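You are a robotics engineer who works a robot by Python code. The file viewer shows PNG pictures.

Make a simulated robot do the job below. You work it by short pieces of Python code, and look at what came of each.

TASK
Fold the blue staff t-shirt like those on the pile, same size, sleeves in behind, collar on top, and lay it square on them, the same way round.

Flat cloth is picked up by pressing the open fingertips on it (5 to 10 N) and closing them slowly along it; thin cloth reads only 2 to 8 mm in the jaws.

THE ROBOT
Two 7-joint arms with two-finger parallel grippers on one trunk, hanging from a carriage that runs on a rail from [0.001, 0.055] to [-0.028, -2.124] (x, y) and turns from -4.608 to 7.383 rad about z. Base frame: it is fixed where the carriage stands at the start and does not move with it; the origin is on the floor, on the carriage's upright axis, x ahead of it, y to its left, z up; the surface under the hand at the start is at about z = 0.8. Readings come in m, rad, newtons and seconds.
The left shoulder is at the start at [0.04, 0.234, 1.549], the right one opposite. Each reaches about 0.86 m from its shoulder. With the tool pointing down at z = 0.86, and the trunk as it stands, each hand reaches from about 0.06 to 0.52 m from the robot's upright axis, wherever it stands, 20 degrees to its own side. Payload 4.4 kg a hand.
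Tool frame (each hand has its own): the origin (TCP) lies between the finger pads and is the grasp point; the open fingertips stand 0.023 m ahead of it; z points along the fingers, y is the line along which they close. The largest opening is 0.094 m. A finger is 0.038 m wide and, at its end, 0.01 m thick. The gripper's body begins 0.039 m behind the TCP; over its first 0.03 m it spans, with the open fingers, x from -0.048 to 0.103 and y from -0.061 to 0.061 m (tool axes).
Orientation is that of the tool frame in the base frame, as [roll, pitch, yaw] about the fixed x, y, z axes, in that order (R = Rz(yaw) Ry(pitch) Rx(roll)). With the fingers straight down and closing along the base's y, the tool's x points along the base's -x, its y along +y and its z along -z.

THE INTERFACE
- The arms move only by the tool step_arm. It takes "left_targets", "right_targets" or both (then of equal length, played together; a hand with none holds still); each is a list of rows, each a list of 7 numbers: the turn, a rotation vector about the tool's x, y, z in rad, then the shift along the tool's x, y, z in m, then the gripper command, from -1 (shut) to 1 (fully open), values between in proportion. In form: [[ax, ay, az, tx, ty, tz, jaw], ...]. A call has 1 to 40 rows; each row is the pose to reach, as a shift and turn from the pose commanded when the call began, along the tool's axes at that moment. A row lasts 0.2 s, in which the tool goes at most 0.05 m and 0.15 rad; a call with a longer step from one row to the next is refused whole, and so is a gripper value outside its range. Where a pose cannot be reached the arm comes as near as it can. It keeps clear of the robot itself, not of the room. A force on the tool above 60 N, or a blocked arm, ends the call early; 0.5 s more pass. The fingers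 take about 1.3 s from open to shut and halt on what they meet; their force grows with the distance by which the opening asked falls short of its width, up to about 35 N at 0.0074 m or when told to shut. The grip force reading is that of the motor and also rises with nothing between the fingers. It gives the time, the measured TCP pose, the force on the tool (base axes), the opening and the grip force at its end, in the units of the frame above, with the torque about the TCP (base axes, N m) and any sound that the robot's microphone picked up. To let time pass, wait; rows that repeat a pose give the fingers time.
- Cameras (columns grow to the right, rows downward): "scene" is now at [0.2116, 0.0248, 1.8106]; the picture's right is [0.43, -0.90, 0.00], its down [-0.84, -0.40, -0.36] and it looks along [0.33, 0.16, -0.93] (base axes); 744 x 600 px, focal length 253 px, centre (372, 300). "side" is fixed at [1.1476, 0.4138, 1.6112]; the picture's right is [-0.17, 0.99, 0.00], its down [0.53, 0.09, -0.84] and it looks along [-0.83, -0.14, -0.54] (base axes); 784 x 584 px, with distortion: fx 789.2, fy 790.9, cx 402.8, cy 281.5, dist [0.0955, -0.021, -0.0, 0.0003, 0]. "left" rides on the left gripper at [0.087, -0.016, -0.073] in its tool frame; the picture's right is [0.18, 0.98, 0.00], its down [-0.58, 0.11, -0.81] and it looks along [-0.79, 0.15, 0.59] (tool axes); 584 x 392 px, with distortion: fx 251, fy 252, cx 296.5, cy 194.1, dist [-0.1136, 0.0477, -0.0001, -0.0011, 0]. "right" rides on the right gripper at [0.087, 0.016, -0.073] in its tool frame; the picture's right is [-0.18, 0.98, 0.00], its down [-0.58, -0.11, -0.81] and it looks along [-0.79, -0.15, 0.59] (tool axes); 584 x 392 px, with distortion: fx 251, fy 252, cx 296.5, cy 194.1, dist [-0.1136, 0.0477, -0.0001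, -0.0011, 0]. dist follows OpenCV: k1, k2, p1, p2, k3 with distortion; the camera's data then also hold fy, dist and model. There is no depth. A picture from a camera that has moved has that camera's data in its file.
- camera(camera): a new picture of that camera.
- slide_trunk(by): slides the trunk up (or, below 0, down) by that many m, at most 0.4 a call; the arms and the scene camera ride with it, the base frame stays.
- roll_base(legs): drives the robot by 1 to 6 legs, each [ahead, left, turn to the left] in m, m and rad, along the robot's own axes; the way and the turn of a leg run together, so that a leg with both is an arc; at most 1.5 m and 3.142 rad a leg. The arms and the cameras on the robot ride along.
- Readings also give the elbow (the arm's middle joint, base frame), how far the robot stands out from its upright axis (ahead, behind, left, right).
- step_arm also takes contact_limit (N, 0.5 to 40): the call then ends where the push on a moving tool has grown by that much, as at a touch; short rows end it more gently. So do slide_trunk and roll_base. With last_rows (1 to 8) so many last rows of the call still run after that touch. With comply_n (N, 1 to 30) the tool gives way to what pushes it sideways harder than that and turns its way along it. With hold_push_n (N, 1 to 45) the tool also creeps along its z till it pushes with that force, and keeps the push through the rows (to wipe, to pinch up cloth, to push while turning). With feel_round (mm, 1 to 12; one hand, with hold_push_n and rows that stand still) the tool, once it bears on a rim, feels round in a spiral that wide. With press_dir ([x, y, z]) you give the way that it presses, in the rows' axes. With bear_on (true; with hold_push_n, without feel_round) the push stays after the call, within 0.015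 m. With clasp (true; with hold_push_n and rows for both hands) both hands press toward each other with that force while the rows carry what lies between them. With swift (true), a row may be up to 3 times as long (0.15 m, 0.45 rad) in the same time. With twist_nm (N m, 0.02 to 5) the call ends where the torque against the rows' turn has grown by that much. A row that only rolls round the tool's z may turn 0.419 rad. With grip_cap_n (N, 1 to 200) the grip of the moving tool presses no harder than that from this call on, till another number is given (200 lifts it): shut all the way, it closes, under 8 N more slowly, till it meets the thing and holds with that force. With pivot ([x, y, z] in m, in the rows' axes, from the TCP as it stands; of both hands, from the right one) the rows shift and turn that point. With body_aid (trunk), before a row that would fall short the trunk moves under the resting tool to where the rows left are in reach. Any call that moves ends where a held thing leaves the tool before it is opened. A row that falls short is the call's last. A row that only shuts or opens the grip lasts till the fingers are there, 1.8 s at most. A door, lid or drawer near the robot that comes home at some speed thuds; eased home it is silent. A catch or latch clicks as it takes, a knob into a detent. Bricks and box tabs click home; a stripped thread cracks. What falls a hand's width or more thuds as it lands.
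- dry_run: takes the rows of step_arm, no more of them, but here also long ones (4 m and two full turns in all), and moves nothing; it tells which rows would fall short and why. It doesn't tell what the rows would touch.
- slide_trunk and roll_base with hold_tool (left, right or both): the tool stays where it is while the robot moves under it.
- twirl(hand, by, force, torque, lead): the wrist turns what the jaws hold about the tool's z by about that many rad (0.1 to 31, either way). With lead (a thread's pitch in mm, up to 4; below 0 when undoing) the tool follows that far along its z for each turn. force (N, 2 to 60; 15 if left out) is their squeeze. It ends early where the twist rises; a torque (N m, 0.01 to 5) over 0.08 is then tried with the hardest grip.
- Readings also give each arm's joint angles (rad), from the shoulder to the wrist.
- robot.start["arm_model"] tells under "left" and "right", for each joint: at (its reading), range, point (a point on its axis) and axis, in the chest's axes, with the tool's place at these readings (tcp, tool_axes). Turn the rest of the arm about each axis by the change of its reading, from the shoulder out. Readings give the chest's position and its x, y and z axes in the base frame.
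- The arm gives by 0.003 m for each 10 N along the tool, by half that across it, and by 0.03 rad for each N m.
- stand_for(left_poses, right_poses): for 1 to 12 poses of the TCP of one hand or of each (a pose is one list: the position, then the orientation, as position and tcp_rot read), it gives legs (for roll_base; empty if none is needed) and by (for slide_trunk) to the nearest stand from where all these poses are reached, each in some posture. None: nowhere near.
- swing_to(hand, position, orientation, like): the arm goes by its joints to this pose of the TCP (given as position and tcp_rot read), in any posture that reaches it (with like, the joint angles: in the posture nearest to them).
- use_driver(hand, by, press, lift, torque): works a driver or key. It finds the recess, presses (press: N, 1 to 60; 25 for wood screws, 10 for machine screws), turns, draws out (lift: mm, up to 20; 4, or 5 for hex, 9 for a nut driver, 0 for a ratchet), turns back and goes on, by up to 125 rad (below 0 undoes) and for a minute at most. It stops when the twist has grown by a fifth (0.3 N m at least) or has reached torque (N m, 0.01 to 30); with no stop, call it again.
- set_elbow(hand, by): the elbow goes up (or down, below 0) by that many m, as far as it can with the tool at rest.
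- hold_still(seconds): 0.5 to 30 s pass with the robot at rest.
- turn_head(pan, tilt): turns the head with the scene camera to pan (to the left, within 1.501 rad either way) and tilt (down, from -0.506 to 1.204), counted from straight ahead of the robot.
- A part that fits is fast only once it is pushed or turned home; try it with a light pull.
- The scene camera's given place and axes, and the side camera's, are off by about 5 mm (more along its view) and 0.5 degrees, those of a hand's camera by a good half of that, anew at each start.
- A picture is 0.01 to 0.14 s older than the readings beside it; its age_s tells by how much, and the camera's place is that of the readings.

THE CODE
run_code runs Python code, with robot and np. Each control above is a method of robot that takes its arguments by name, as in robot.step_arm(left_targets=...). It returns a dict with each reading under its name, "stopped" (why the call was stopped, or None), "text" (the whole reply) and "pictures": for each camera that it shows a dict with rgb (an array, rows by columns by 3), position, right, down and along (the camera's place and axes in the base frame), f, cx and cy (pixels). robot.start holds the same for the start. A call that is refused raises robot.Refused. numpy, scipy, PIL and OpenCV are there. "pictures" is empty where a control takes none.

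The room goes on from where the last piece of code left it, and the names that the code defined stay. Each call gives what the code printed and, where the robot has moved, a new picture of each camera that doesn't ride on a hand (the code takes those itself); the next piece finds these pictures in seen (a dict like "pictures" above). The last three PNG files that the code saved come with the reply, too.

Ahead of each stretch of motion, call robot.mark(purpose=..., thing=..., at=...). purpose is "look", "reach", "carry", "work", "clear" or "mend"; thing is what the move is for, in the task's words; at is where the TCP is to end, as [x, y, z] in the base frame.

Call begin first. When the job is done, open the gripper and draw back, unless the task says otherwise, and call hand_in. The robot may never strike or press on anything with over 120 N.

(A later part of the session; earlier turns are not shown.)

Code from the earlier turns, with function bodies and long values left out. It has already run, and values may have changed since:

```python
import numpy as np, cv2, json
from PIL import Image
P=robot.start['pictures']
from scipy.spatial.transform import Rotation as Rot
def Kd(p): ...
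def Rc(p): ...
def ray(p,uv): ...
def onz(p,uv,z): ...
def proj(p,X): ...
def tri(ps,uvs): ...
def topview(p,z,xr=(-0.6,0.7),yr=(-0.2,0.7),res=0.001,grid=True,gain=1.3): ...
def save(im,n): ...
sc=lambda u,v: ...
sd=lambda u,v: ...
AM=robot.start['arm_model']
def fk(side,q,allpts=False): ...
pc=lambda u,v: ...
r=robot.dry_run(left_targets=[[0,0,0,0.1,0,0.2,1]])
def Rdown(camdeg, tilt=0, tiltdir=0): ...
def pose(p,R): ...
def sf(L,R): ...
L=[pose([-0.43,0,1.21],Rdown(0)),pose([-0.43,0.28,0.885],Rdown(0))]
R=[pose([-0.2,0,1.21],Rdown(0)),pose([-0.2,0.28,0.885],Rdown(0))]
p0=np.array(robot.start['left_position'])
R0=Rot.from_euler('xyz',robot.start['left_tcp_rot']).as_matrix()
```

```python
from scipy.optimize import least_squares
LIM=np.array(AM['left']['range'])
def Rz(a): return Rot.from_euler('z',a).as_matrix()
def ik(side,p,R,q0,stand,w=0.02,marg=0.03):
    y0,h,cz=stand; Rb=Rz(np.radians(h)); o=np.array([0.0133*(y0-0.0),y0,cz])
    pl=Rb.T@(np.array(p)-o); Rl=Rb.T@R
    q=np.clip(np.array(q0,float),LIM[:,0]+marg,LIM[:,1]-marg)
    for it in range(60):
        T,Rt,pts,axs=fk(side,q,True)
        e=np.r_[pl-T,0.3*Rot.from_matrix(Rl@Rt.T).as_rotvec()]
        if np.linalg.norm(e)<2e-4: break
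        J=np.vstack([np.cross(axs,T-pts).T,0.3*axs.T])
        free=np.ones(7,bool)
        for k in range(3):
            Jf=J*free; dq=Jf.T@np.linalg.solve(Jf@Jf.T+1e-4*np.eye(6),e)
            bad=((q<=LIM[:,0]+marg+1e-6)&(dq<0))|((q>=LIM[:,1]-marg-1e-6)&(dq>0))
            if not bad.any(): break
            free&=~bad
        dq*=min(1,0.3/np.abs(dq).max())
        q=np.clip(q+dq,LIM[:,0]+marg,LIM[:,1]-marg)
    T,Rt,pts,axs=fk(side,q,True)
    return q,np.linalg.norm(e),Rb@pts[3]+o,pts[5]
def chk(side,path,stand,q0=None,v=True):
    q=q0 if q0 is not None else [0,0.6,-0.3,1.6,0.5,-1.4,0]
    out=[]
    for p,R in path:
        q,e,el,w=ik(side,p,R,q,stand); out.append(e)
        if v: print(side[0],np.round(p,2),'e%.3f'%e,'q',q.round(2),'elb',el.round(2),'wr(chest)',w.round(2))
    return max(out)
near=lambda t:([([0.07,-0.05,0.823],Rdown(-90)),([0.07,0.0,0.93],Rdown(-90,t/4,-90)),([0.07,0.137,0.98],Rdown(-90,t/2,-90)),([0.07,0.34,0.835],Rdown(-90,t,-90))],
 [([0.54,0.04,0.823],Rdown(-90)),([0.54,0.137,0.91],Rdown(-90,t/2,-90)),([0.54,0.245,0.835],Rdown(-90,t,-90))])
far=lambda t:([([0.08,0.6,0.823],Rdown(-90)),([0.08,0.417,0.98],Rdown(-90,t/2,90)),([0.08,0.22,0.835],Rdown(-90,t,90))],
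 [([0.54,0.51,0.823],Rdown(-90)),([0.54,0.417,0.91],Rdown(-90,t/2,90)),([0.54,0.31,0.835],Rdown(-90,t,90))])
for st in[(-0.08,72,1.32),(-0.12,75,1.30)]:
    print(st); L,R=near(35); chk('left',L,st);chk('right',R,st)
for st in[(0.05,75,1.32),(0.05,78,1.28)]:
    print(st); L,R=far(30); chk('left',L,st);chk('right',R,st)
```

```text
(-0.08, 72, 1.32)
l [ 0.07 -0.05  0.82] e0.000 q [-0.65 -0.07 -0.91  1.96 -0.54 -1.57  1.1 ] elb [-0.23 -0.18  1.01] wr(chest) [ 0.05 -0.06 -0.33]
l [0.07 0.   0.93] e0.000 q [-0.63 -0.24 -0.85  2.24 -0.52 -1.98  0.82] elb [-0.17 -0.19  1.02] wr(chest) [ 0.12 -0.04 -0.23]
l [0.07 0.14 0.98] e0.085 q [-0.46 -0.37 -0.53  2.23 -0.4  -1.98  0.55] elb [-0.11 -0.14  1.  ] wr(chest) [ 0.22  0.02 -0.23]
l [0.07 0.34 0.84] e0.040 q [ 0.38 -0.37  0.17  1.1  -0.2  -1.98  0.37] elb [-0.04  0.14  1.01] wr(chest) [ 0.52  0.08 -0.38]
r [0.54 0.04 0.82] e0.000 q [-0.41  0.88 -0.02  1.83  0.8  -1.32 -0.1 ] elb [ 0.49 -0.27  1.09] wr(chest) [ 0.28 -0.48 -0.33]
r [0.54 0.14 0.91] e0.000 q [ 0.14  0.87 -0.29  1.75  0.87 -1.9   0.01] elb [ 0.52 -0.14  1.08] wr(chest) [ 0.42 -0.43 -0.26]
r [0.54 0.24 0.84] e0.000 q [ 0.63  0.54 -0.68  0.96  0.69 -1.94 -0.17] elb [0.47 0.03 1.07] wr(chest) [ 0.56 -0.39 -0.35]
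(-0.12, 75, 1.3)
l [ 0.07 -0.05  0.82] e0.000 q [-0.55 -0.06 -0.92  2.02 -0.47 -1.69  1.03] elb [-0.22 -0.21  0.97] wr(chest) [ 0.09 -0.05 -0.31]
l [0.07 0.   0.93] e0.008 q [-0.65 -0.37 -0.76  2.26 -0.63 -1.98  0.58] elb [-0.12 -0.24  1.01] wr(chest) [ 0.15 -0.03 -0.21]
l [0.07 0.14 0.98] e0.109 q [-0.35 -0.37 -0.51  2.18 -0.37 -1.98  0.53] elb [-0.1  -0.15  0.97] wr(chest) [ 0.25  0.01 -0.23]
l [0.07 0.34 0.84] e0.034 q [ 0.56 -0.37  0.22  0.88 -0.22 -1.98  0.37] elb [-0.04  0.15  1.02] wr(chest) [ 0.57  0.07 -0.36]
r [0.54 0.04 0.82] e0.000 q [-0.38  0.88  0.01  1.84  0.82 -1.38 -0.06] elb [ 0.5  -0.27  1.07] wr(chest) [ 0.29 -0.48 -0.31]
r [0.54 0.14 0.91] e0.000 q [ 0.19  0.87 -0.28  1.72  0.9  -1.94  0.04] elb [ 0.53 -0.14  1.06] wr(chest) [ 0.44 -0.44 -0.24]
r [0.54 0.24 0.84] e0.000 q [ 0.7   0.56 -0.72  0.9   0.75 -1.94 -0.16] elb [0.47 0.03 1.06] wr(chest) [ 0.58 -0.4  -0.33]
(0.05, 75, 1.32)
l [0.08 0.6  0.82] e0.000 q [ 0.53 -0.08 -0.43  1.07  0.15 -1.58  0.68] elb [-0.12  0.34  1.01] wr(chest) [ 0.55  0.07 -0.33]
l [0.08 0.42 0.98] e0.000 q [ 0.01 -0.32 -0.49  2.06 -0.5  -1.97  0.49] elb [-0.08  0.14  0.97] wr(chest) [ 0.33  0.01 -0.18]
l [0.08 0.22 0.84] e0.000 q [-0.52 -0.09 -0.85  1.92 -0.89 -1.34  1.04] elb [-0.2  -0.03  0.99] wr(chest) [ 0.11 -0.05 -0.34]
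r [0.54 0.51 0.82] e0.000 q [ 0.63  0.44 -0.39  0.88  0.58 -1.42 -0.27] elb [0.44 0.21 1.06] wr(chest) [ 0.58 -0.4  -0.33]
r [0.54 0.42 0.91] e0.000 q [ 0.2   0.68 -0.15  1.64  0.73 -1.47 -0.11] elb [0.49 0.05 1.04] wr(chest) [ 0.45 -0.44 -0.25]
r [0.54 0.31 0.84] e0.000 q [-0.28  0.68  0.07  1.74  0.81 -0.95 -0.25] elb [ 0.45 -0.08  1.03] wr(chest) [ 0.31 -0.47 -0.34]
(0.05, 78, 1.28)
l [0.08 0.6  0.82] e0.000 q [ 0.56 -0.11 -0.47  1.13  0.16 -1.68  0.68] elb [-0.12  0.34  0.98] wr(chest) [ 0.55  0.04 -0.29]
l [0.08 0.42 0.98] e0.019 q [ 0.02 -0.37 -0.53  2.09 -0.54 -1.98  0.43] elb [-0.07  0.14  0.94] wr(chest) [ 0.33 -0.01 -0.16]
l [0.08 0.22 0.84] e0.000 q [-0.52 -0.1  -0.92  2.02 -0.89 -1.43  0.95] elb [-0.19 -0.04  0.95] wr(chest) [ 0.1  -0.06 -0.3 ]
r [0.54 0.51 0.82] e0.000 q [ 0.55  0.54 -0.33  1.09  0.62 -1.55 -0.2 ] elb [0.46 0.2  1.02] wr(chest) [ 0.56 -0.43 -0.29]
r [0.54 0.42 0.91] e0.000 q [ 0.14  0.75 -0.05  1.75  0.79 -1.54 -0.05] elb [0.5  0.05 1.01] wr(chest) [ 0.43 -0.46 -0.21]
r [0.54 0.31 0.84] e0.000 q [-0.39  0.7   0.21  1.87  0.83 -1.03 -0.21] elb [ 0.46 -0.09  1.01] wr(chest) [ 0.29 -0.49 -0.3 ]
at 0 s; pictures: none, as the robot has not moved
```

```python
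def best_margin(side,p,R,stand,n=36):
    # sweep the elbow round the shoulder-wrist line, closed form; returns best joint margin
    y0,h,cz=stand; Rb=Rz(np.radians(h)); o=np.array([0.0133*y0,y0,cz])
    pl=Rb.T@(np.array(p)-o); Rl=Rb.T@R
    s=1 if side=='left' else -1
    S=np.array([0.04,0.2344*s,0]); W=pl-0.162*Rl[:,2]; d=np.linalg.norm(W-S)
    l1,l2=np.hypot(0.374,0.031),np.hypot(0.326,0.031)
    if d>0.697: return -(d-0.697)*10,None
    q4=np.pi-np.arccos((l1**2+l2**2-d*d)/(2*l1*l2))+np.arctan2(0.031,0.374)+np.arctan2(0.031,0.326)
    W0=np.array([0.031,0,-0.374])+Rot.from_rotvec([0,-q4,0]).apply([-0.031,0,-0.326])
    u=(W-S)/d; Ra=Rot.align_vectors([u],[W0/np.linalg.norm(W0)])[0]
    Rs=Rot.from_rotvec(np.outer(np.linspace(-np.pi,np.pi,n*2,endpoint=False),u))*Ra
    e=Rs.as_euler('YXZ'); q1,q2,q3=-e[:,0],s*e[:,1],s*e[:,2]
    Rw=(Rs*Rot.from_rotvec([0,-q4,0])).inv()*Rot.from_matrix(Rl@np.diag([-1,1,-1.]))
    e=Rw.as_euler('ZYZ'); q5,q6,q7=s*e[:,0],-e[:,1],s*e[:,2]
    Q=np.c_[q1,q2,q3,np.full(len(q1),q4),q5,q6,q7]
    m=np.minimum(Q-LIM[:,0],LIM[:,1]-Q).min(1)
    m=np.minimum(m,(0.697-d)*10)
    m[Q[:,1]>1.25]-=1
    i=m.argmax(); return m[i],Q[i]
m,q=best_margin('left',[0.07,-0.05,0.823],Rdown(-90),(-0.08,72,1.32)); print(m,q, ik('left',[0.07,-0.05,0.823],Rdown(-90),q,(-0.08,72,1.32))[:2])
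near=lambda t:([([0.06,-0.06,0.823],Rdown(-90)),([0.06,0.02,0.93],Rdown(-90)),([0.06,0.137,0.99],Rdown(-90)),([0.06,0.25,0.93],Rdown(-90,t/2,-90)),([0.06,0.34,0.835],Rdown(-90,t,-90))],
 [([0.54,0.04,0.823],Rdown(-90)),([0.54,0.137,0.90],Rdown(-90)),([0.54,0.245,0.835],Rdown(-90,t,-90))])
import warnings; warnings.simplefilter('ignore')
for t in(20,35):
    res=[]
    L,R=near(t)
    for y0 in(0.05,0,-0.05,-0.1):
        for h in(45,52,60,68,75):
            for cz in(1.3,1.34,1.38,1.42):
                st=(y0,h,cz)
                res.append((min([best_margin('left',p,r,st)[0] for p,r in L]+[best_margin('right',p,r,st)[0] for p,r in R]).round(2),st))
    print(t,sorted(res,reverse=True)[:8])
```

```text
0.40302166748677887 [ 6.04927514e-01  1.59166749e-03 -2.12609839e+00  1.95339447e+00
  5.03789544e-01 -1.59870697e+00  2.54624068e+00] (array([ 6.04348080e-01,  5.41175567e-04, -2.12610959e+00,  1.95477242e+00,
        5.03797210e-01, -1.60102767e+00,  2.54744296e+00]), np.float64(1.9401822088198397e-06))
20 [(np.float64(0.38), (-0.05, 75, 1.42)), (np.float64(0.35), (0, 75, 1.42)), (np.float64(0.35), (-0.1, 75, 1.38)), (np.float64(0.34), (0.05, 75, 1.42)), (np.float64(0.32), (0.05, 68, 1.42)), (np.float64(0.31), (0, 68, 1.42)), (np.float64(0.31), (-0.05, 68, 1.42)), (np.float64(0.29), (-0.05, 75, 1.38))]
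35 [(np.float64(0.35), (0, 75, 1.42)), (np.float64(0.34), (0.05, 75, 1.42)), (np.float64(0.32), (0.05, 68, 1.42)), (np.float64(0.29), (-0.05, 75, 1.38)), (np.float64(0.28), (0.05, 60, 1.42)), (np.float64(0.27), (-0.1, 75, 1.34)), (np.float64(0.26), (0, 75, 1.38)), (np.float64(0.26), (0, 68, 1.42))]
at 0 s; pictures: none, as the robot has not moved
```

```python
from scipy.spatial.transform import Slerp
from scipy.interpolate import PchipInterpolator
S=dict(robot.start)
def upd(r,show=True):
    for k,v in r.items():
        if k not in('pictures',): S[k]=v
    if show: rep()
    return r
def rep():
    print('stopped:',S['stopped'],'t',S['clock'],'base',S.get('robot x, y, heading'),'chest',S.get('chest position'))
    for s in('left','right'):
        print(' ',s,S[s+'_position'],S[s+'_tcp_rot'],'F',S[s+'_ft_force'],'open',S[s+'_opening'],'grip',S[s+'_finger_force'],'q',S[s+'_joint angles'],'elb',S[s+'_elbow'])
def cur(s): return np.array(S[s+'_position'],float),Rot.from_euler('xyz',S[s+'_tcp_rot']).as_matrix()
J=lambda w: float(np.clip(2*w/0.094-1,-1,1))
JAW={'left':1.0,'right':1.0}
def torows(s,traj,base=None):
    p0,R0=base if base is not None else cur(s)
    return [list(map(float,np.r_[Rot.from_matrix(R0.T@R).as_rotvec(),R0.T@(np.array(p)-p0),np.clip(j,-1,1)])) for p,R,j in traj]
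def spline(s,wps,n,ease=True,ts=None):
    # wps: (pos,R,jaw) at even (or given) times; smooth path from the present pose
    p0,R0=cur(s); W=[(p0,R0,JAW[s])]+list(wps)
    t=np.linspace(0,1,len(W)) if ts is None else np.r_[0,ts]
    u=np.arange(1,n+1)/n
    if ease: u=0.5*u+0.5*(3*u*u-2*u**3)
    pp=PchipInterpolator(t,np.array([w[0] for w in W],float))(u)
    RR=Slerp(t,Rot.from_matrix([w[1] for w in W]))(np.clip(u,0,1)).as_matrix()
    jj=np.interp(u,t,[w[2] for w in W])
    return list(zip(pp,RR,jj))
def run(L=None,R=None,dry=False,**kw):
    a={}
    if L is not None: a['left_targets']=torows('left',L)
    if R is not None: a['right_targets']=torows('right',R)
    if dry:
        t=robot.dry_run(**a)['text']; print('dry:',t); return t
    r=robot.step_arm(**a,**kw)
    if L is not None: JAW['left']=float(L[-1][2])
    if R is not None: JAW['right']=float(R[-1][2])
    return upd(r)
def ok(L=None,R=None): return run(L,R,dry=True).startswith('every row')
def cam(n): return robot.camera(camera=n)['pictures'][n]
def pre(p,R,stand):
    # the pose to take now so that, after the robot has gone to stand, the tool is at p,R
    y0,h,cz=stand; x,y,hd=S['robot x, y, heading']; c=S['chest position'][2]
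    M=Rz(hd-np.radians(h))
    return M@(np.array(p)-np.array([0.0133*y0,y0,cz]))+np.array([x,y,c]),M@R
st1=(-0.11,78,1.37)
GL=np.array([0.074,-0.064]); GR=np.array([0.541,0.040])
RL1=Rdown(-90+25); RR1=Rdown(-90)
pl,Rl=pre([*GL,0.885],RL1,st1); pr,Rr=pre([*GR,0.885],RR1,st1)
print(pl,pr)
L=spline('left',[(pl,Rl,J(0.05))],18); R=spline('right',[(pr,Rr,J(0.05))],18)
if ok(L,R):
    robot.mark(purpose='reach',thing='near sleeve and hem corner of the blue t-shirt',at=[*map(float,GL),0.827])
    run(L,R)
```

```text
[ 0.06014865 -0.0658893   1.0637    ] [ 0.25940583 -0.50086237  1.0637    ]
dry: every row is in reach
stopped: None t 4.1 base [-0.0006, -0.0017, 0.001] chest [0.0, 0.0001, 1.5485]
  left [0.0602, -0.0656, 1.0636] [3.14, 0.002, -2.494] F [1.1, 1.4, 0.6] open 0.051 grip 0.0 q [-0.649, -0.113, -0.908, 1.969, -0.564, -1.6, 1.393] elb [-0.168, 0.167, 1.243]
  right [0.2591, -0.5012, 1.0634] [3.136, 0.003, -2.93] F [1.3, -0.1, 1.3] open 0.051 grip 0.0 q [-0.075, 1.401, -0.813, 1.848, 1.038, -0.803, 0.351] elb [0.055, -0.6, 1.462]
at 4 s; pictures: scene, side
```

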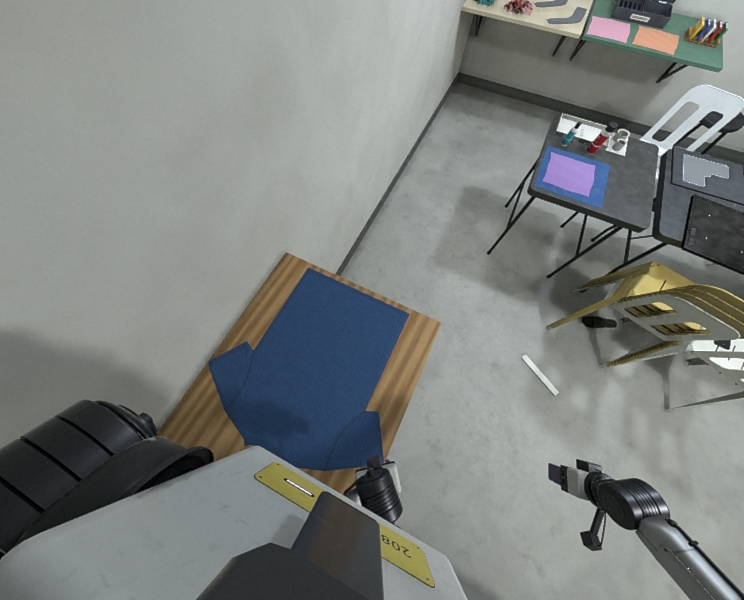

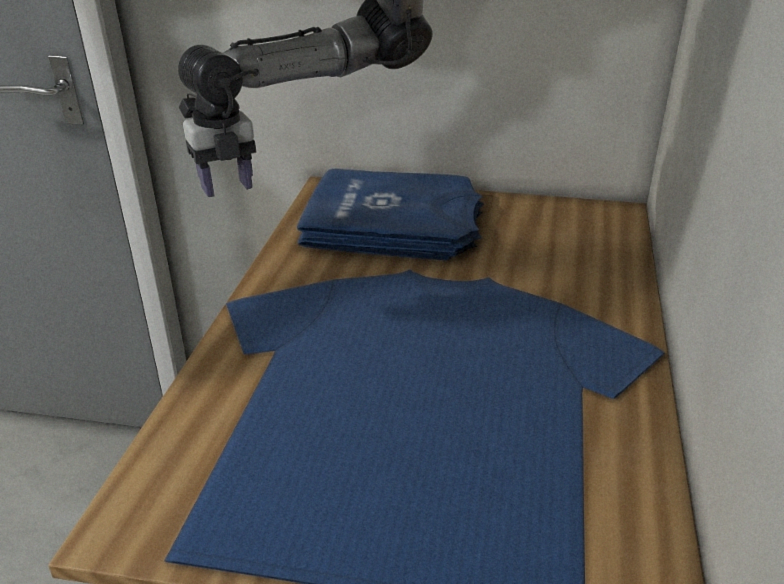

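```python
base0={k:v for k,v in seen.items()}
upd(robot.roll_base(legs=[[-0.0014,-0.108,0],[0,0,float(np.radians(78))]]),False)
sc1=cam('scene')
upd(robot.slide_trunk(by=float(1.37-S['chest position'][2])))
hl,hr,sc2=cam('left'),cam('right'),cam('scene')
save(np.hstack([hl['rgb'],hr['rgb']]),'hands.png')
save(np.hstack([topview(sc1,0.805),topview(sc2,0.805)]),'top.png')
```

```text
stopped: None t 11.9 base [-0.001, -0.1075, 1.356] chest [-0.0017, -0.1091, 1.3699]
  left [0.0759, -0.0644, 0.886] [3.14, 0.0, -1.142] F [0.2, -0.2, 0.4] open 0.051 grip 0.0 q [-0.614, -0.089, -0.941, 1.97, -0.536, -1.628, 1.433] elb [-0.208, -0.226, 1.056]
  right [0.5434, 0.0366, 0.8859] [3.136, 0.002, -1.576] F [0.5, 0.2, 1.1] open 0.051 grip 0.1 q [-0.07, 1.405, -0.819, 1.852, 1.038, -0.805, 0.354] elb [0.596, -0.184, 1.284]
at 12 s; pictures: scene, side, hands.png, top.png
```

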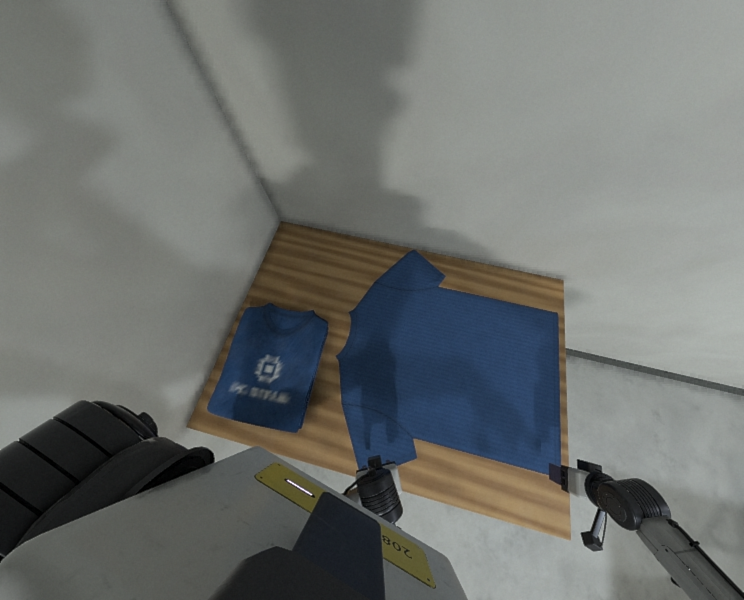

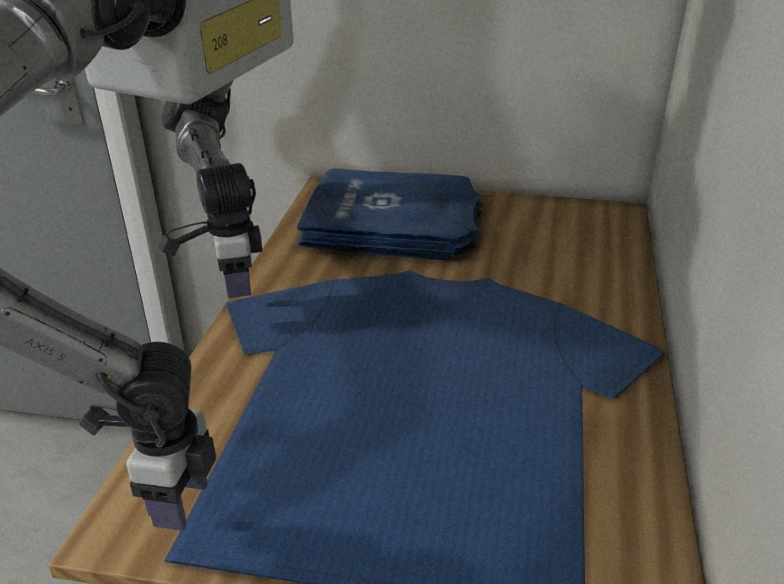

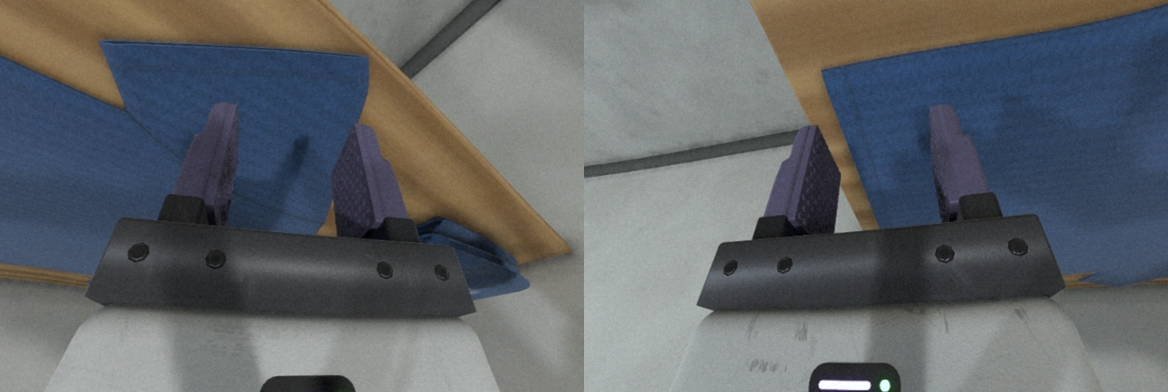

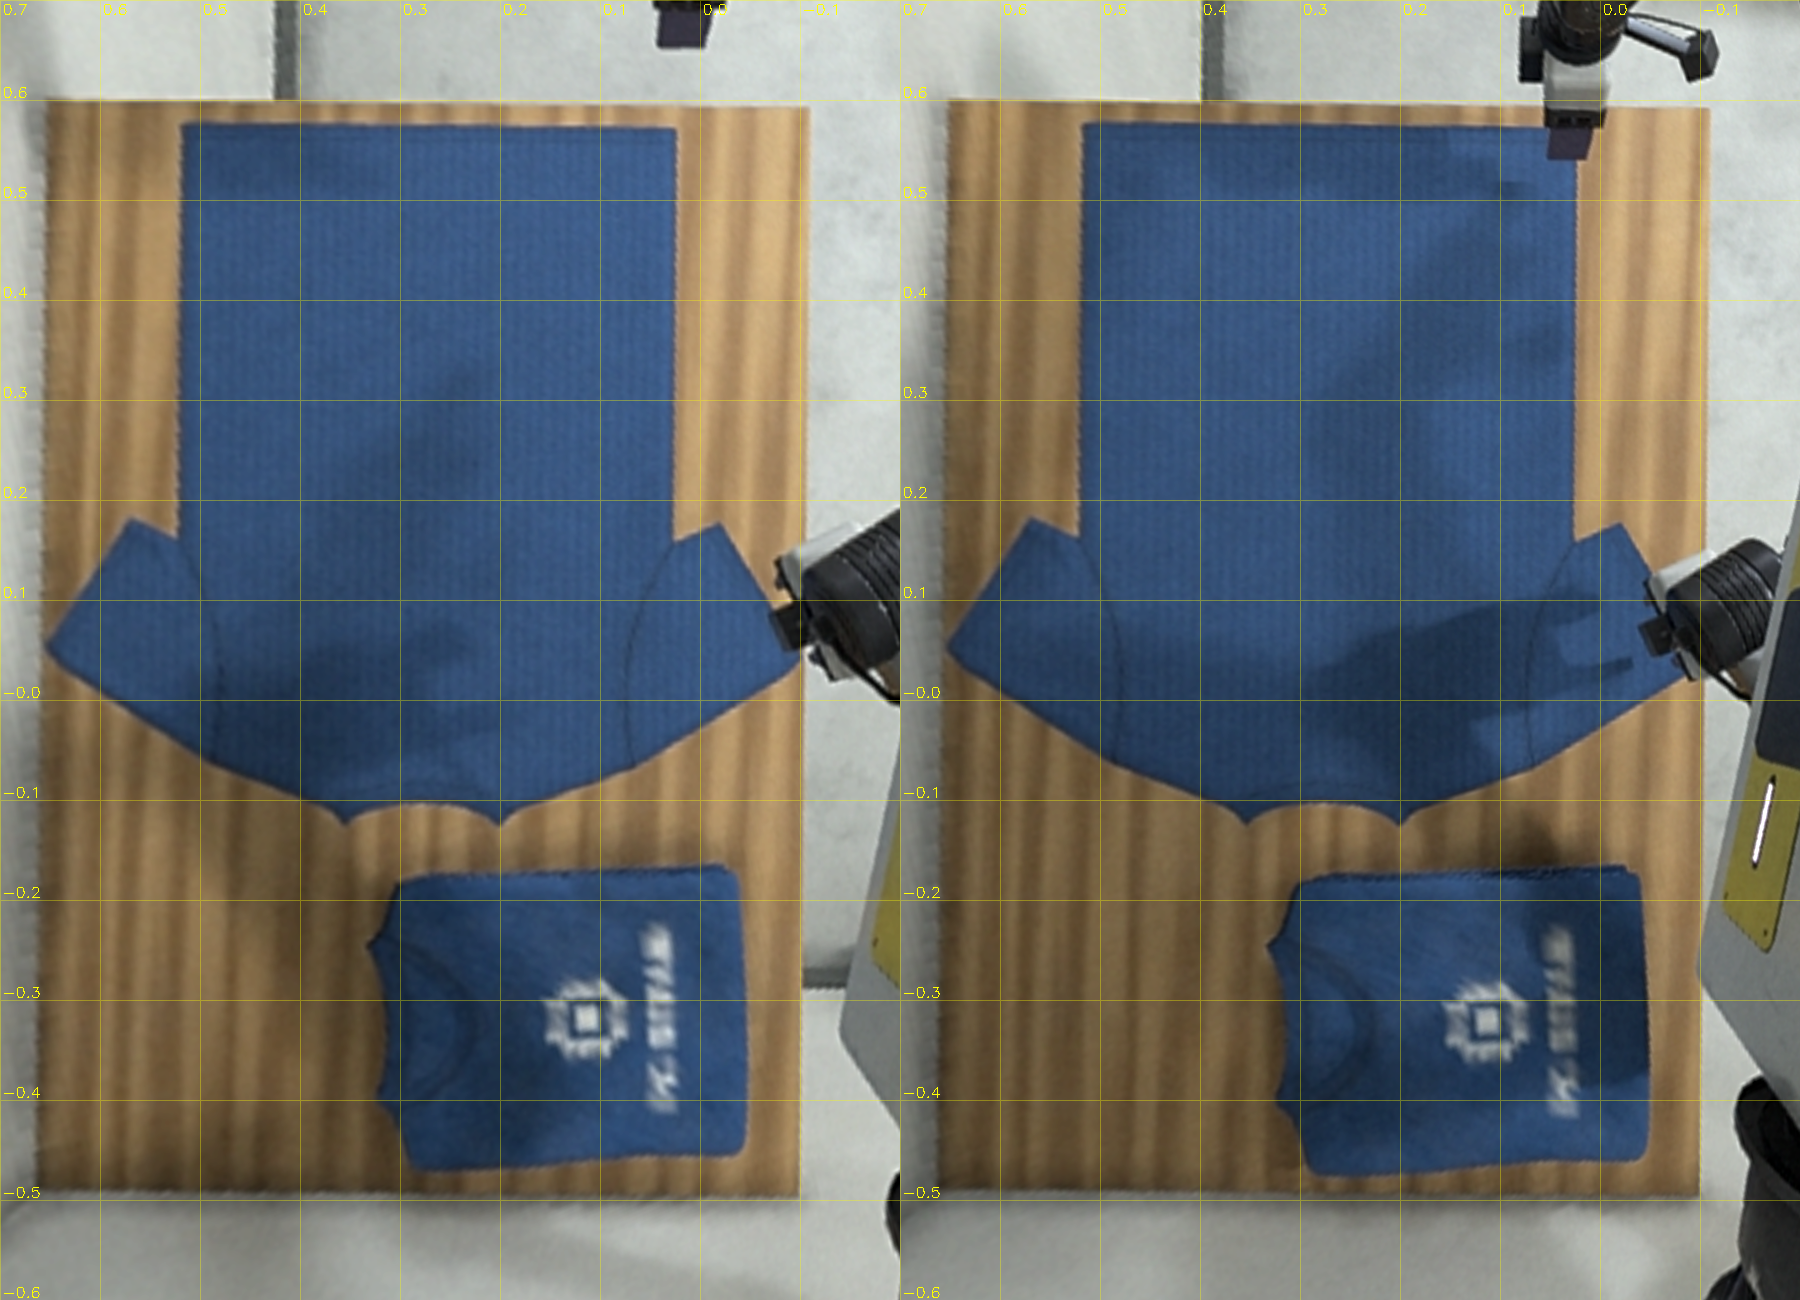

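```python
print('left cam: sleeve bottom tip, top tip, armpit',onz(hl,[(101,41),(369,57),(126,110)],0.804).round(4))
print('right cam: hem corner, side edge, hem edge',onz(hr,[(821-584,70),(1100-584,18),(876-584,225)],0.804).round(4))
sd0=base0['side']
print(tri([hr,sd0],[(821-584,70),sd(332,1120)]), tri([hl,sd0],[(101,41),(245,354)]),tri([hl,sd0],[(369,57),(227,304)]))
save(np.hstack([topview(sc1,0.85,xr=(-0.55,-0.1),yr=(-0.1,0.4),res=0.0006),topview(sd0,0.85,xr=(-0.55,-0.1),yr=(-0.1,0.4),res=0.0006)]),'piletop.png')
save(cv2.resize(np.hstack([hl['rgb'][:260,60:460],hr['rgb'][:260,160:560]]),None,fx=2.4,fy=2.4,interpolation=cv2.INTER_CUBIC),'hands.png')
```

```text
left cam: sleeve bottom tip, top tip, armpit [[ 0.1883 -0.0223  0.804 ]
 [ 0.0508 -0.1058  0.804 ]
 [ 0.17    0.0228  0.804 ]]
right cam: hem corner, side edge, hem edge [[0.5767 0.019  0.804 ]
 [0.4154 0.019  0.804 ]
 [0.5827 0.2182 0.804 ]]
(array([0.57447518, 0.02172689, 0.8040645 ]), [np.float64(0.0034490885731624705), np.float64(0.0034490885731624107)]) (array([ 0.18431349, -0.01928375,  0.80735763]), [np.float64(0.005678500156206465), np.float64(0.005678500156206348)]) (array([ 0.04539591, -0.10147697,  0.80221684]), [np.float64(0.005352073791473144), np.float64(0.0053520737914731845)])
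at 12 s; pictures: piletop.png, hands.png
```

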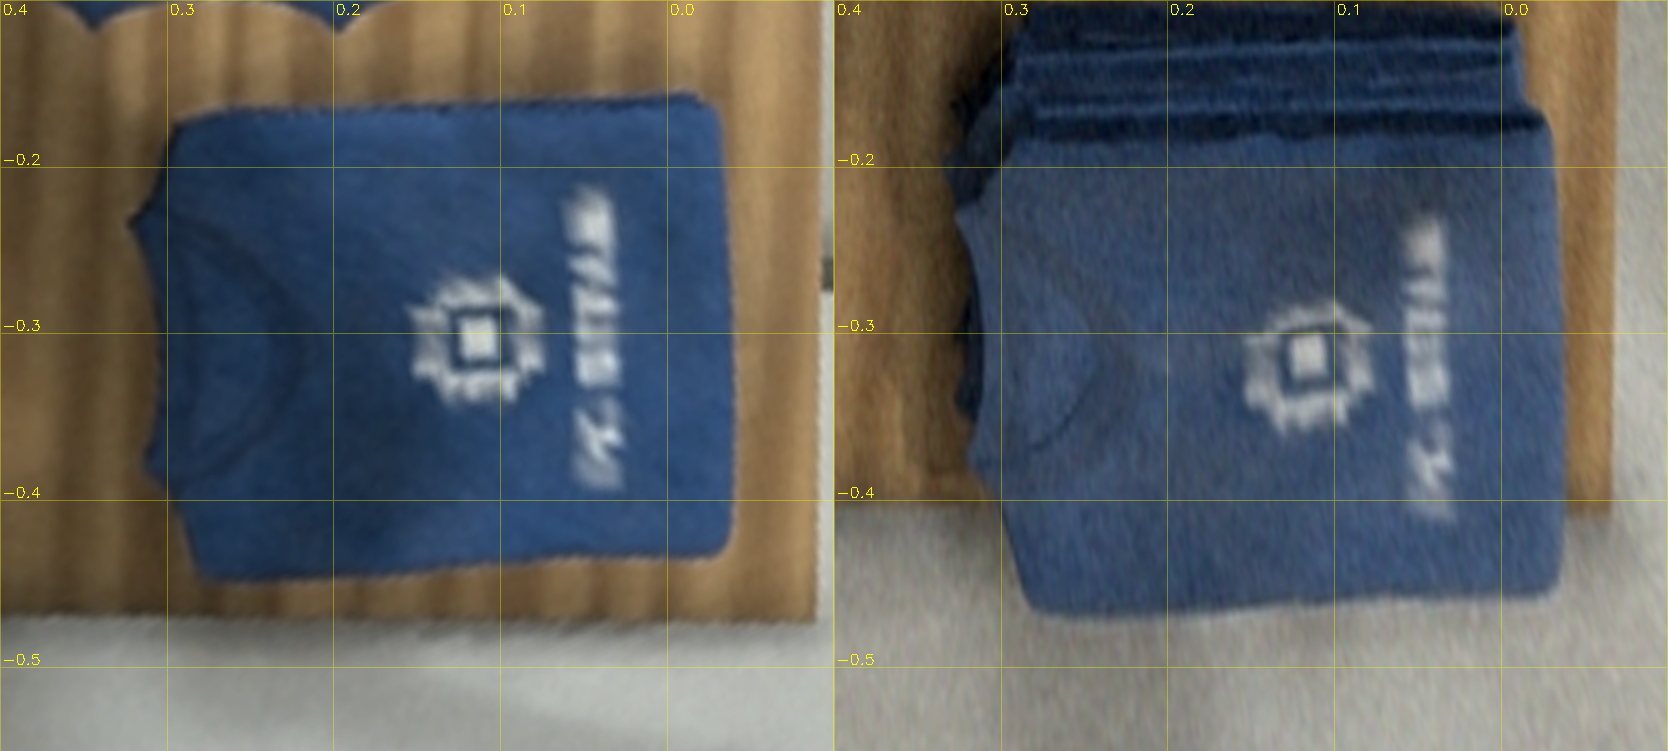

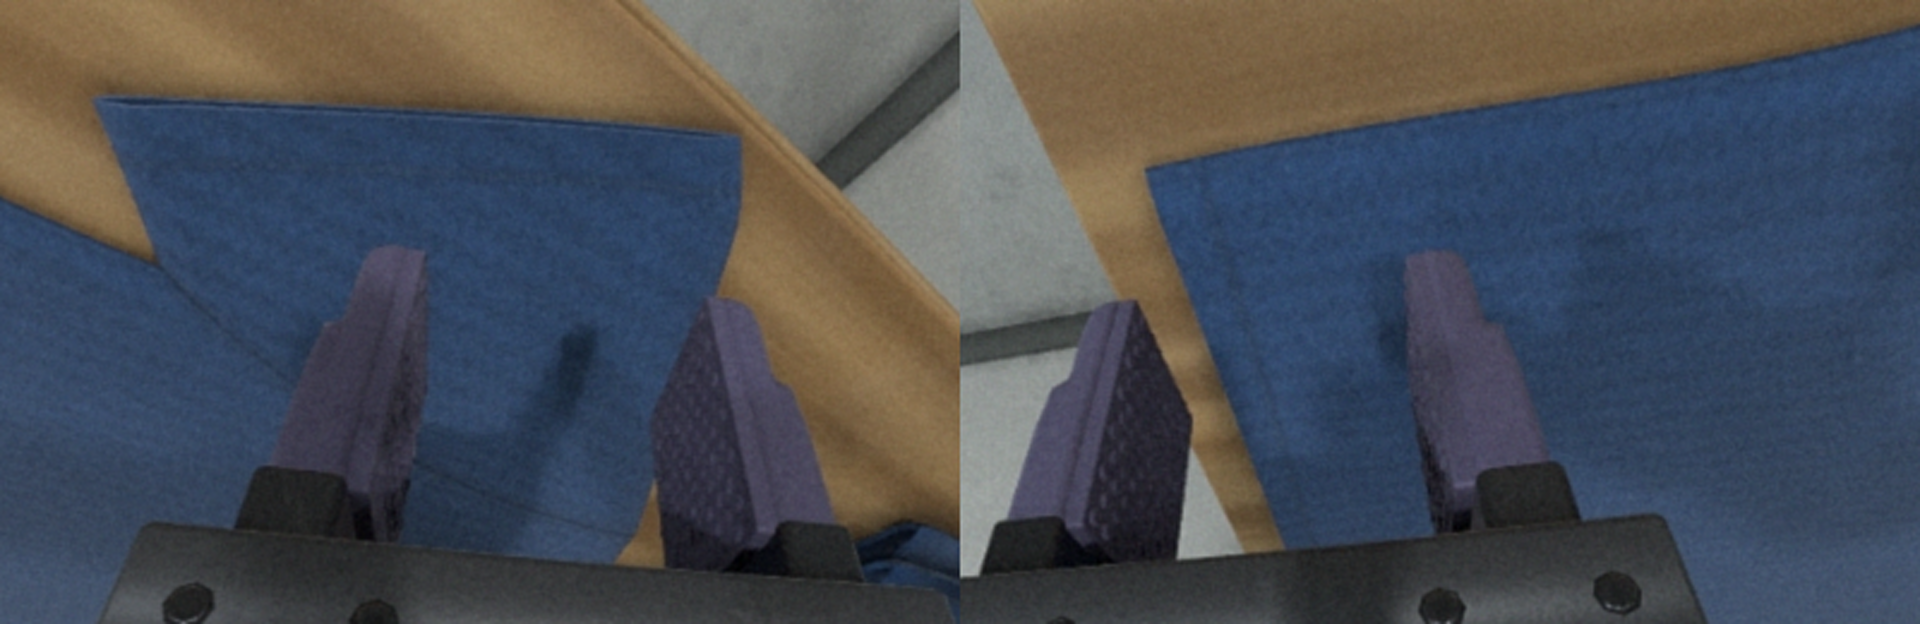

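```python
GL=np.array([0.076,-0.069]); GR=np.array([0.540,0.035]); RL1=Rdown(-90+28)
L=spline('left',[([*GL,0.836],RL1,J(0.05))],5); R=spline('right',[([*GR,0.836],RR1,J(0.05))],5)
run(L,R)
def still(s,n,j=None):
    p,Rm=cur(s); return [(p,Rm,JAW[s] if j is None else j)]*n
run(still('left',7),still('right',7),hold_push_n=7)
def hands(n='hands.png',fx=1.6):
    global hl,hr
    hl,hr=cam('left'),cam('right')
    save(cv2.resize(np.clip(np.hstack([hl['rgb'],hr['rgb']])*1.3,0,255).astype(np.uint8),None,fx=fx,fy=fx,interpolation=cv2.INTER_CUBIC),n)
hands()
```

```text
stopped: None t 13.4 base [-0.001, -0.1075, 1.356] chest [-0.0017, -0.109, 1.3699]
  left [0.0756, -0.0686, 0.8356] [-3.138, -0.002, -1.086] F [-0.2, 0.3, -0.2] open 0.051 grip 0.1 q [-0.606, -0.087, -0.883, 1.827, -0.508, -1.478, 1.513] elb [-0.208, -0.222, 1.054]
  right [0.5395, 0.0354, 0.8353] [-3.14, 0.004, -1.567] F [0.3, 0.6, 0.7] open 0.051 grip 0.0 q [-0.061, 1.274, -0.84, 1.723, 0.972, -0.794, 0.309] elb [0.582, -0.183, 1.237]
stopped: None t 15.5 base [-0.001, -0.1075, 1.356] chest [-0.0013, -0.1089, 1.3699]
  left [0.0773, -0.0683, 0.8259] [-3.14, -0.002, -1.08] F [-0.8, 0.3, 6.3] open 0.0494 grip 0.0 q [-0.599, -0.093, -0.873, 1.792, -0.503, -1.456, 1.522] elb [-0.206, -0.22, 1.052]
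  right [0.5401, 0.0358, 0.8255] [-3.136, 0.0, -1.569] F [0.0, 0.9, 5.3] open 0.0499 grip 0.1 q [-0.056, 1.248, -0.843, 1.691, 0.96, -0.796, 0.298] elb [0.578, -0.182, 1.228]
at 16 s; pictures: scene, side, hands.png
```

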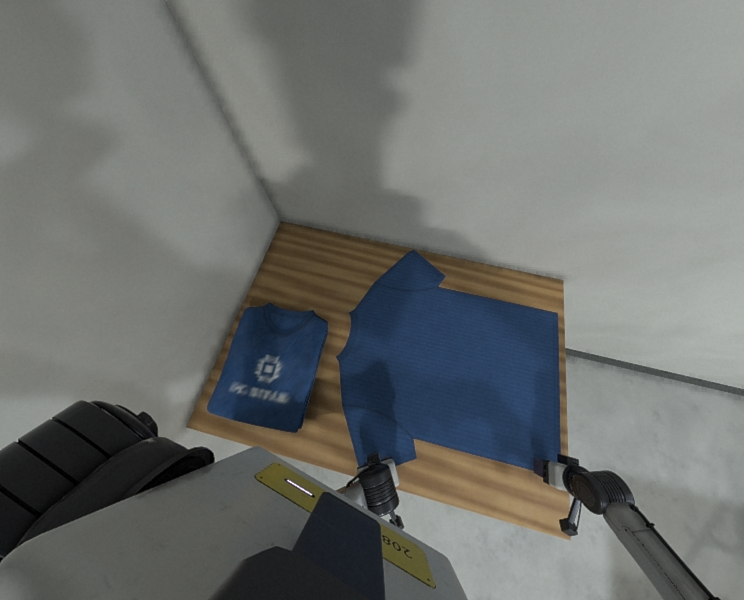

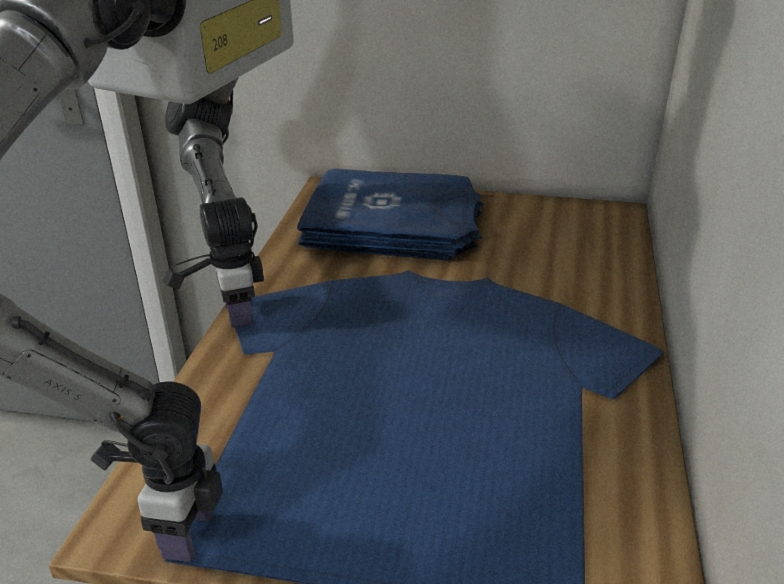

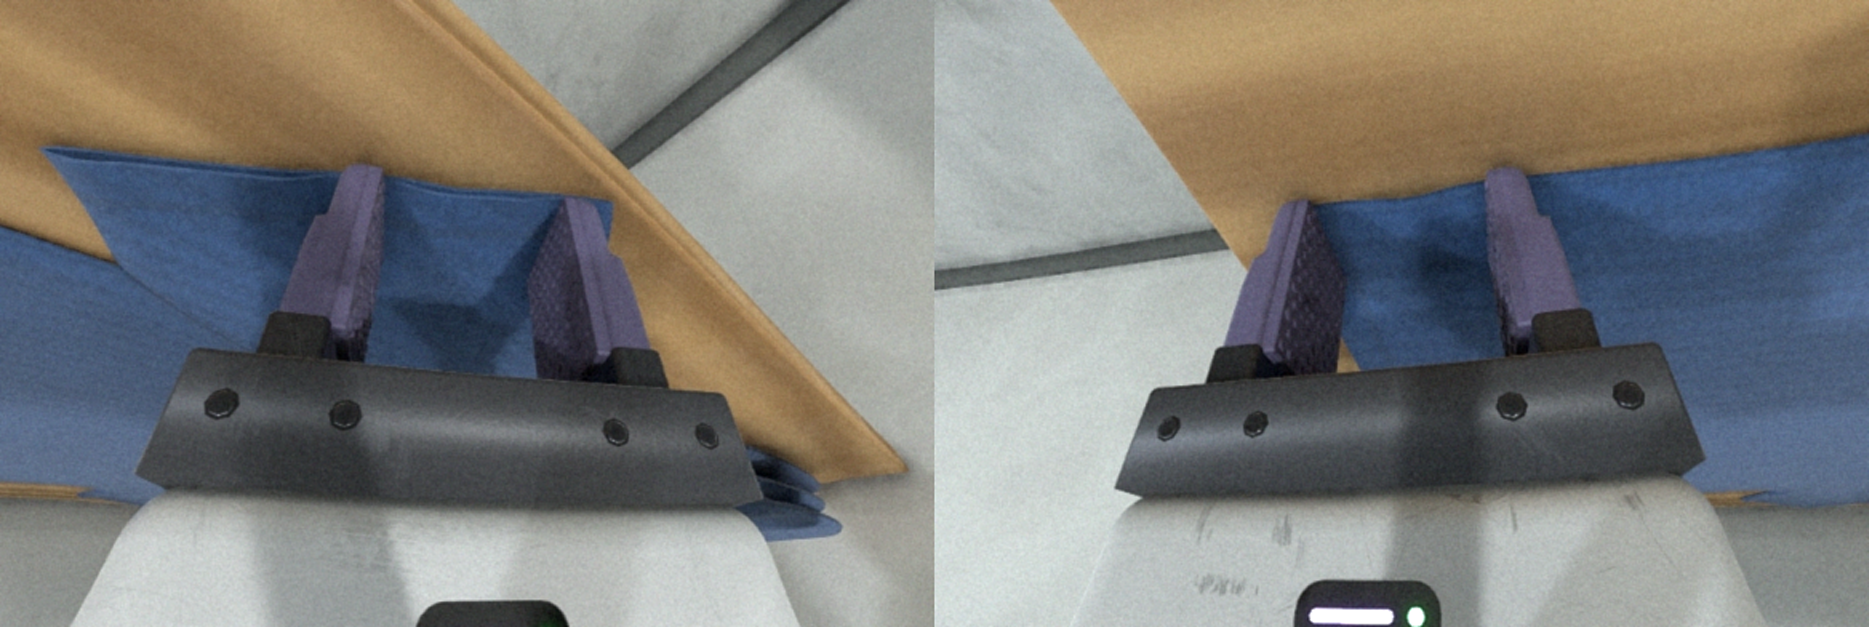

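```python
def closing(s,shift,n=12,extra=2):
    p,Rm=cur(s); j0=JAW[s]
    return [(p+np.array(shift)*min(1,(i+1)/n),Rm,j0+(-1-j0)*min(1,(i+1)/n)) for i in range(n+extra)]
run(closing('left',[0,0,0]),closing('right',[-0.02,0,0]),hold_push_n=7)
hands()
```

```text
stopped: None t 18.5 base [-0.001, -0.1076, 1.356] chest [-0.0011, -0.1089, 1.3699]
  left [0.0781, -0.068, 0.8258] [-3.135, -0.003, -1.08] F [0.0, 0.6, 6.6] open 0.0039 grip 35.0 q [-0.6, -0.093, -0.871, 1.794, -0.503, -1.449, 1.52] elb [-0.206, -0.22, 1.053]
  right [0.521, 0.0358, 0.8254] [-3.135, 0.005, -1.573] F [1.0, 0.5, 5.5] open 0.0039 grip 13.7 q [-0.07, 1.234, -0.841, 1.738, 0.897, -0.817, 0.374] elb [0.576, -0.184, 1.223]
at 19 s; pictures: scene, side, hands.png
```

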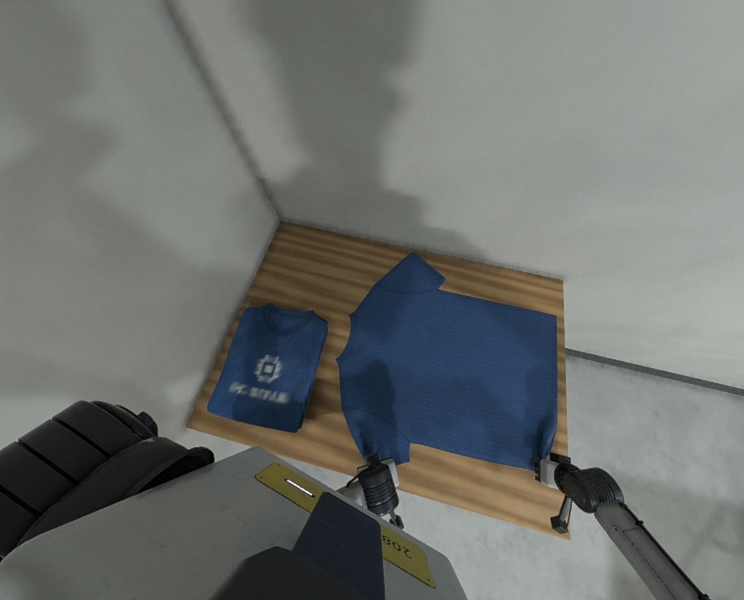

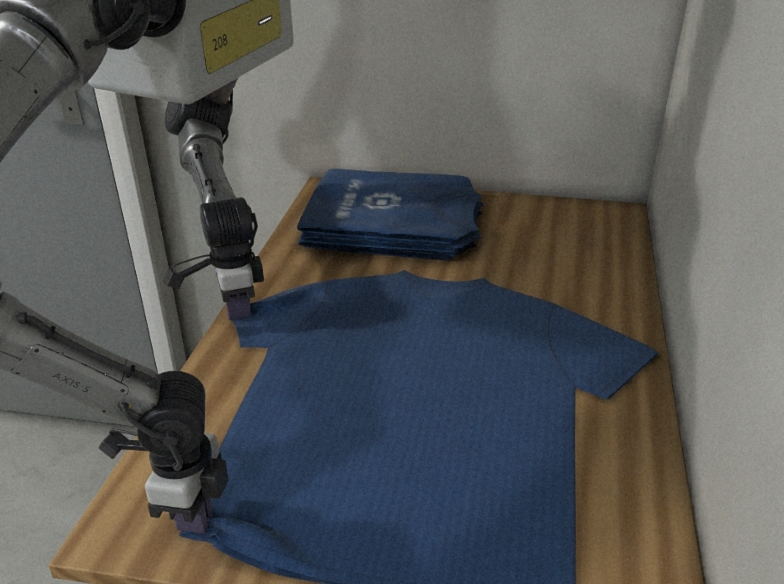

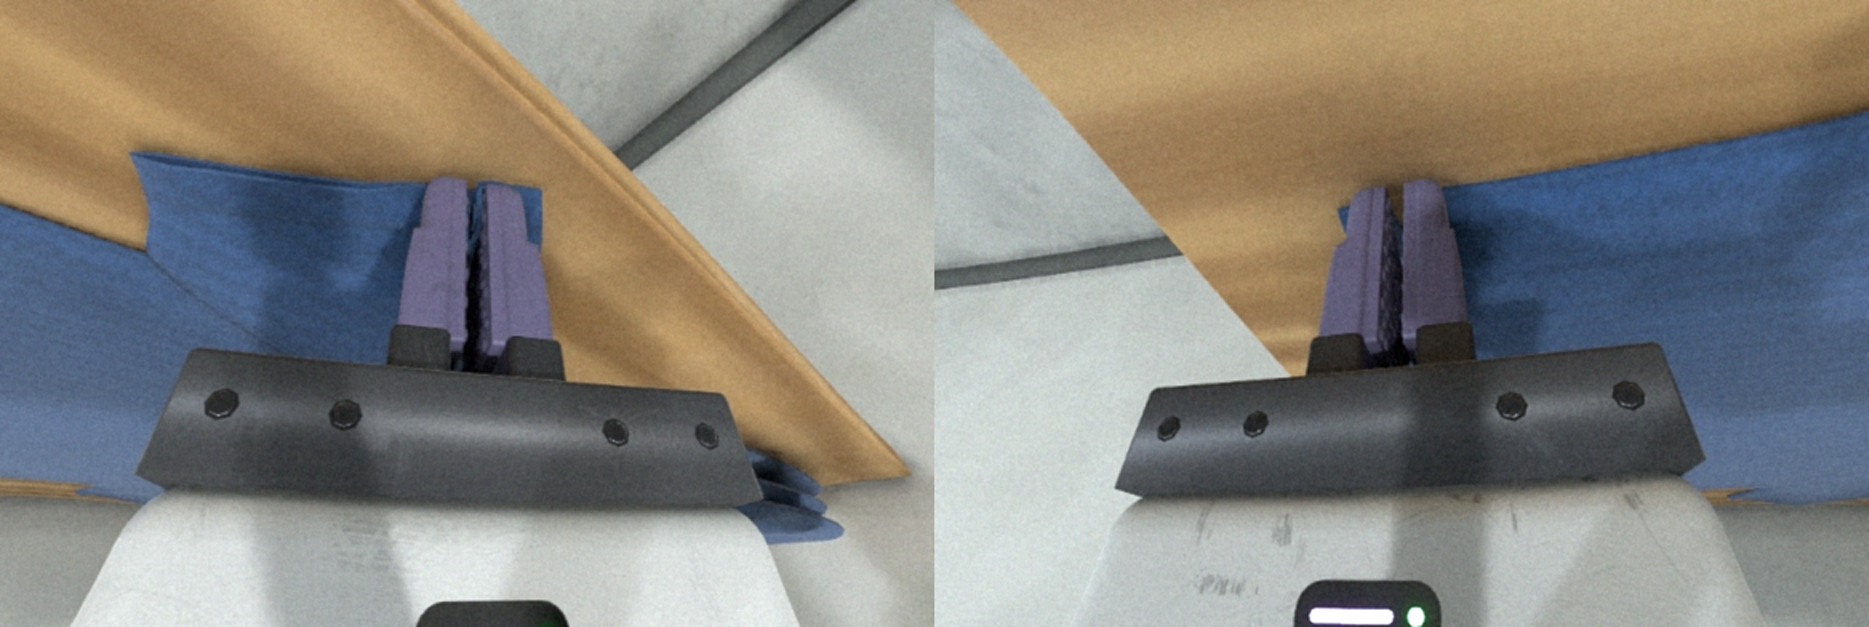

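```python
def tops(n='top.png',z=0.805,xr=(-0.2,0.65),yr=(-0.15,0.7),res=0.001,gain=1.6):
    a,b=cam('scene'),cam('side')
    save(np.hstack([topview(a,z,xr,yr,res,gain=gain),topview(b,z,xr,yr,res,gain=gain)]),n); return a,b
def bluemask(im):
    im=im.astype(float); return (im[...,2]-im[...,0])/(im.sum(-1)+30)>0.10
def edges(p,z=0.805,xs=(-0.05,0,0.1,0.2,0.3,0.4,0.5,0.55)):
    xr=(-0.16,0.62);yr=(-0.14,0.7)
    im=topview(p,z,xr,yr,0.001,grid=False,gain=1); m=bluemask(cv2.GaussianBlur(im,(0,0),1.5))
    for x in xs:
        r=m[int(round((xr[1]-x)/0.001))]; i=np.where(r)[0]
        if len(i): print('  x',x,'y %.3f..%.3f  w %.3f mid %.3f'%(yr[1]-i[-1]*.001,yr[1]-i[0]*.001,(i[-1]-i[0])*.001,yr[1]-(i[0]+i[-1])*.0005))
a,b=tops(); edges(a);print();edges(b)
```

```text
x -0.05 y 0.042..0.488  w 0.446 mid 0.265
  x 0 y -0.020..0.566  w 0.586 mid 0.273
  x 0.1 y -0.063..0.612  w 0.675 mid 0.274
  x 0.2 y 0.019..0.506  w 0.487 mid 0.262
  x 0.3 y 0.019..0.506  w 0.487 mid 0.262
  x 0.4 y 0.022..0.506  w 0.484 mid 0.264
  x 0.5 y 0.027..0.504  w 0.477 mid 0.265
  x 0.55 y 0.100..0.504  w 0.404 mid 0.302

  x -0.05 y 0.042..0.491  w 0.449 mid 0.266
  x 0 y -0.019..0.570  w 0.589 mid 0.275
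  x 0.1 y -0.060..0.619  w 0.679 mid 0.279
  x 0.2 y 0.020..0.512  w 0.492 mid 0.266
  x 0.3 y 0.020..0.511  w 0.491 mid 0.265
  x 0.4 y 0.009..0.510  w 0.501 mid 0.259
  x 0.5 y 0.053..0.509  w 0.456 mid 0.281
  x 0.55 y 0.088..0.374  w 0.286 mid 0.231
at 19 s; pictures: top.png
```

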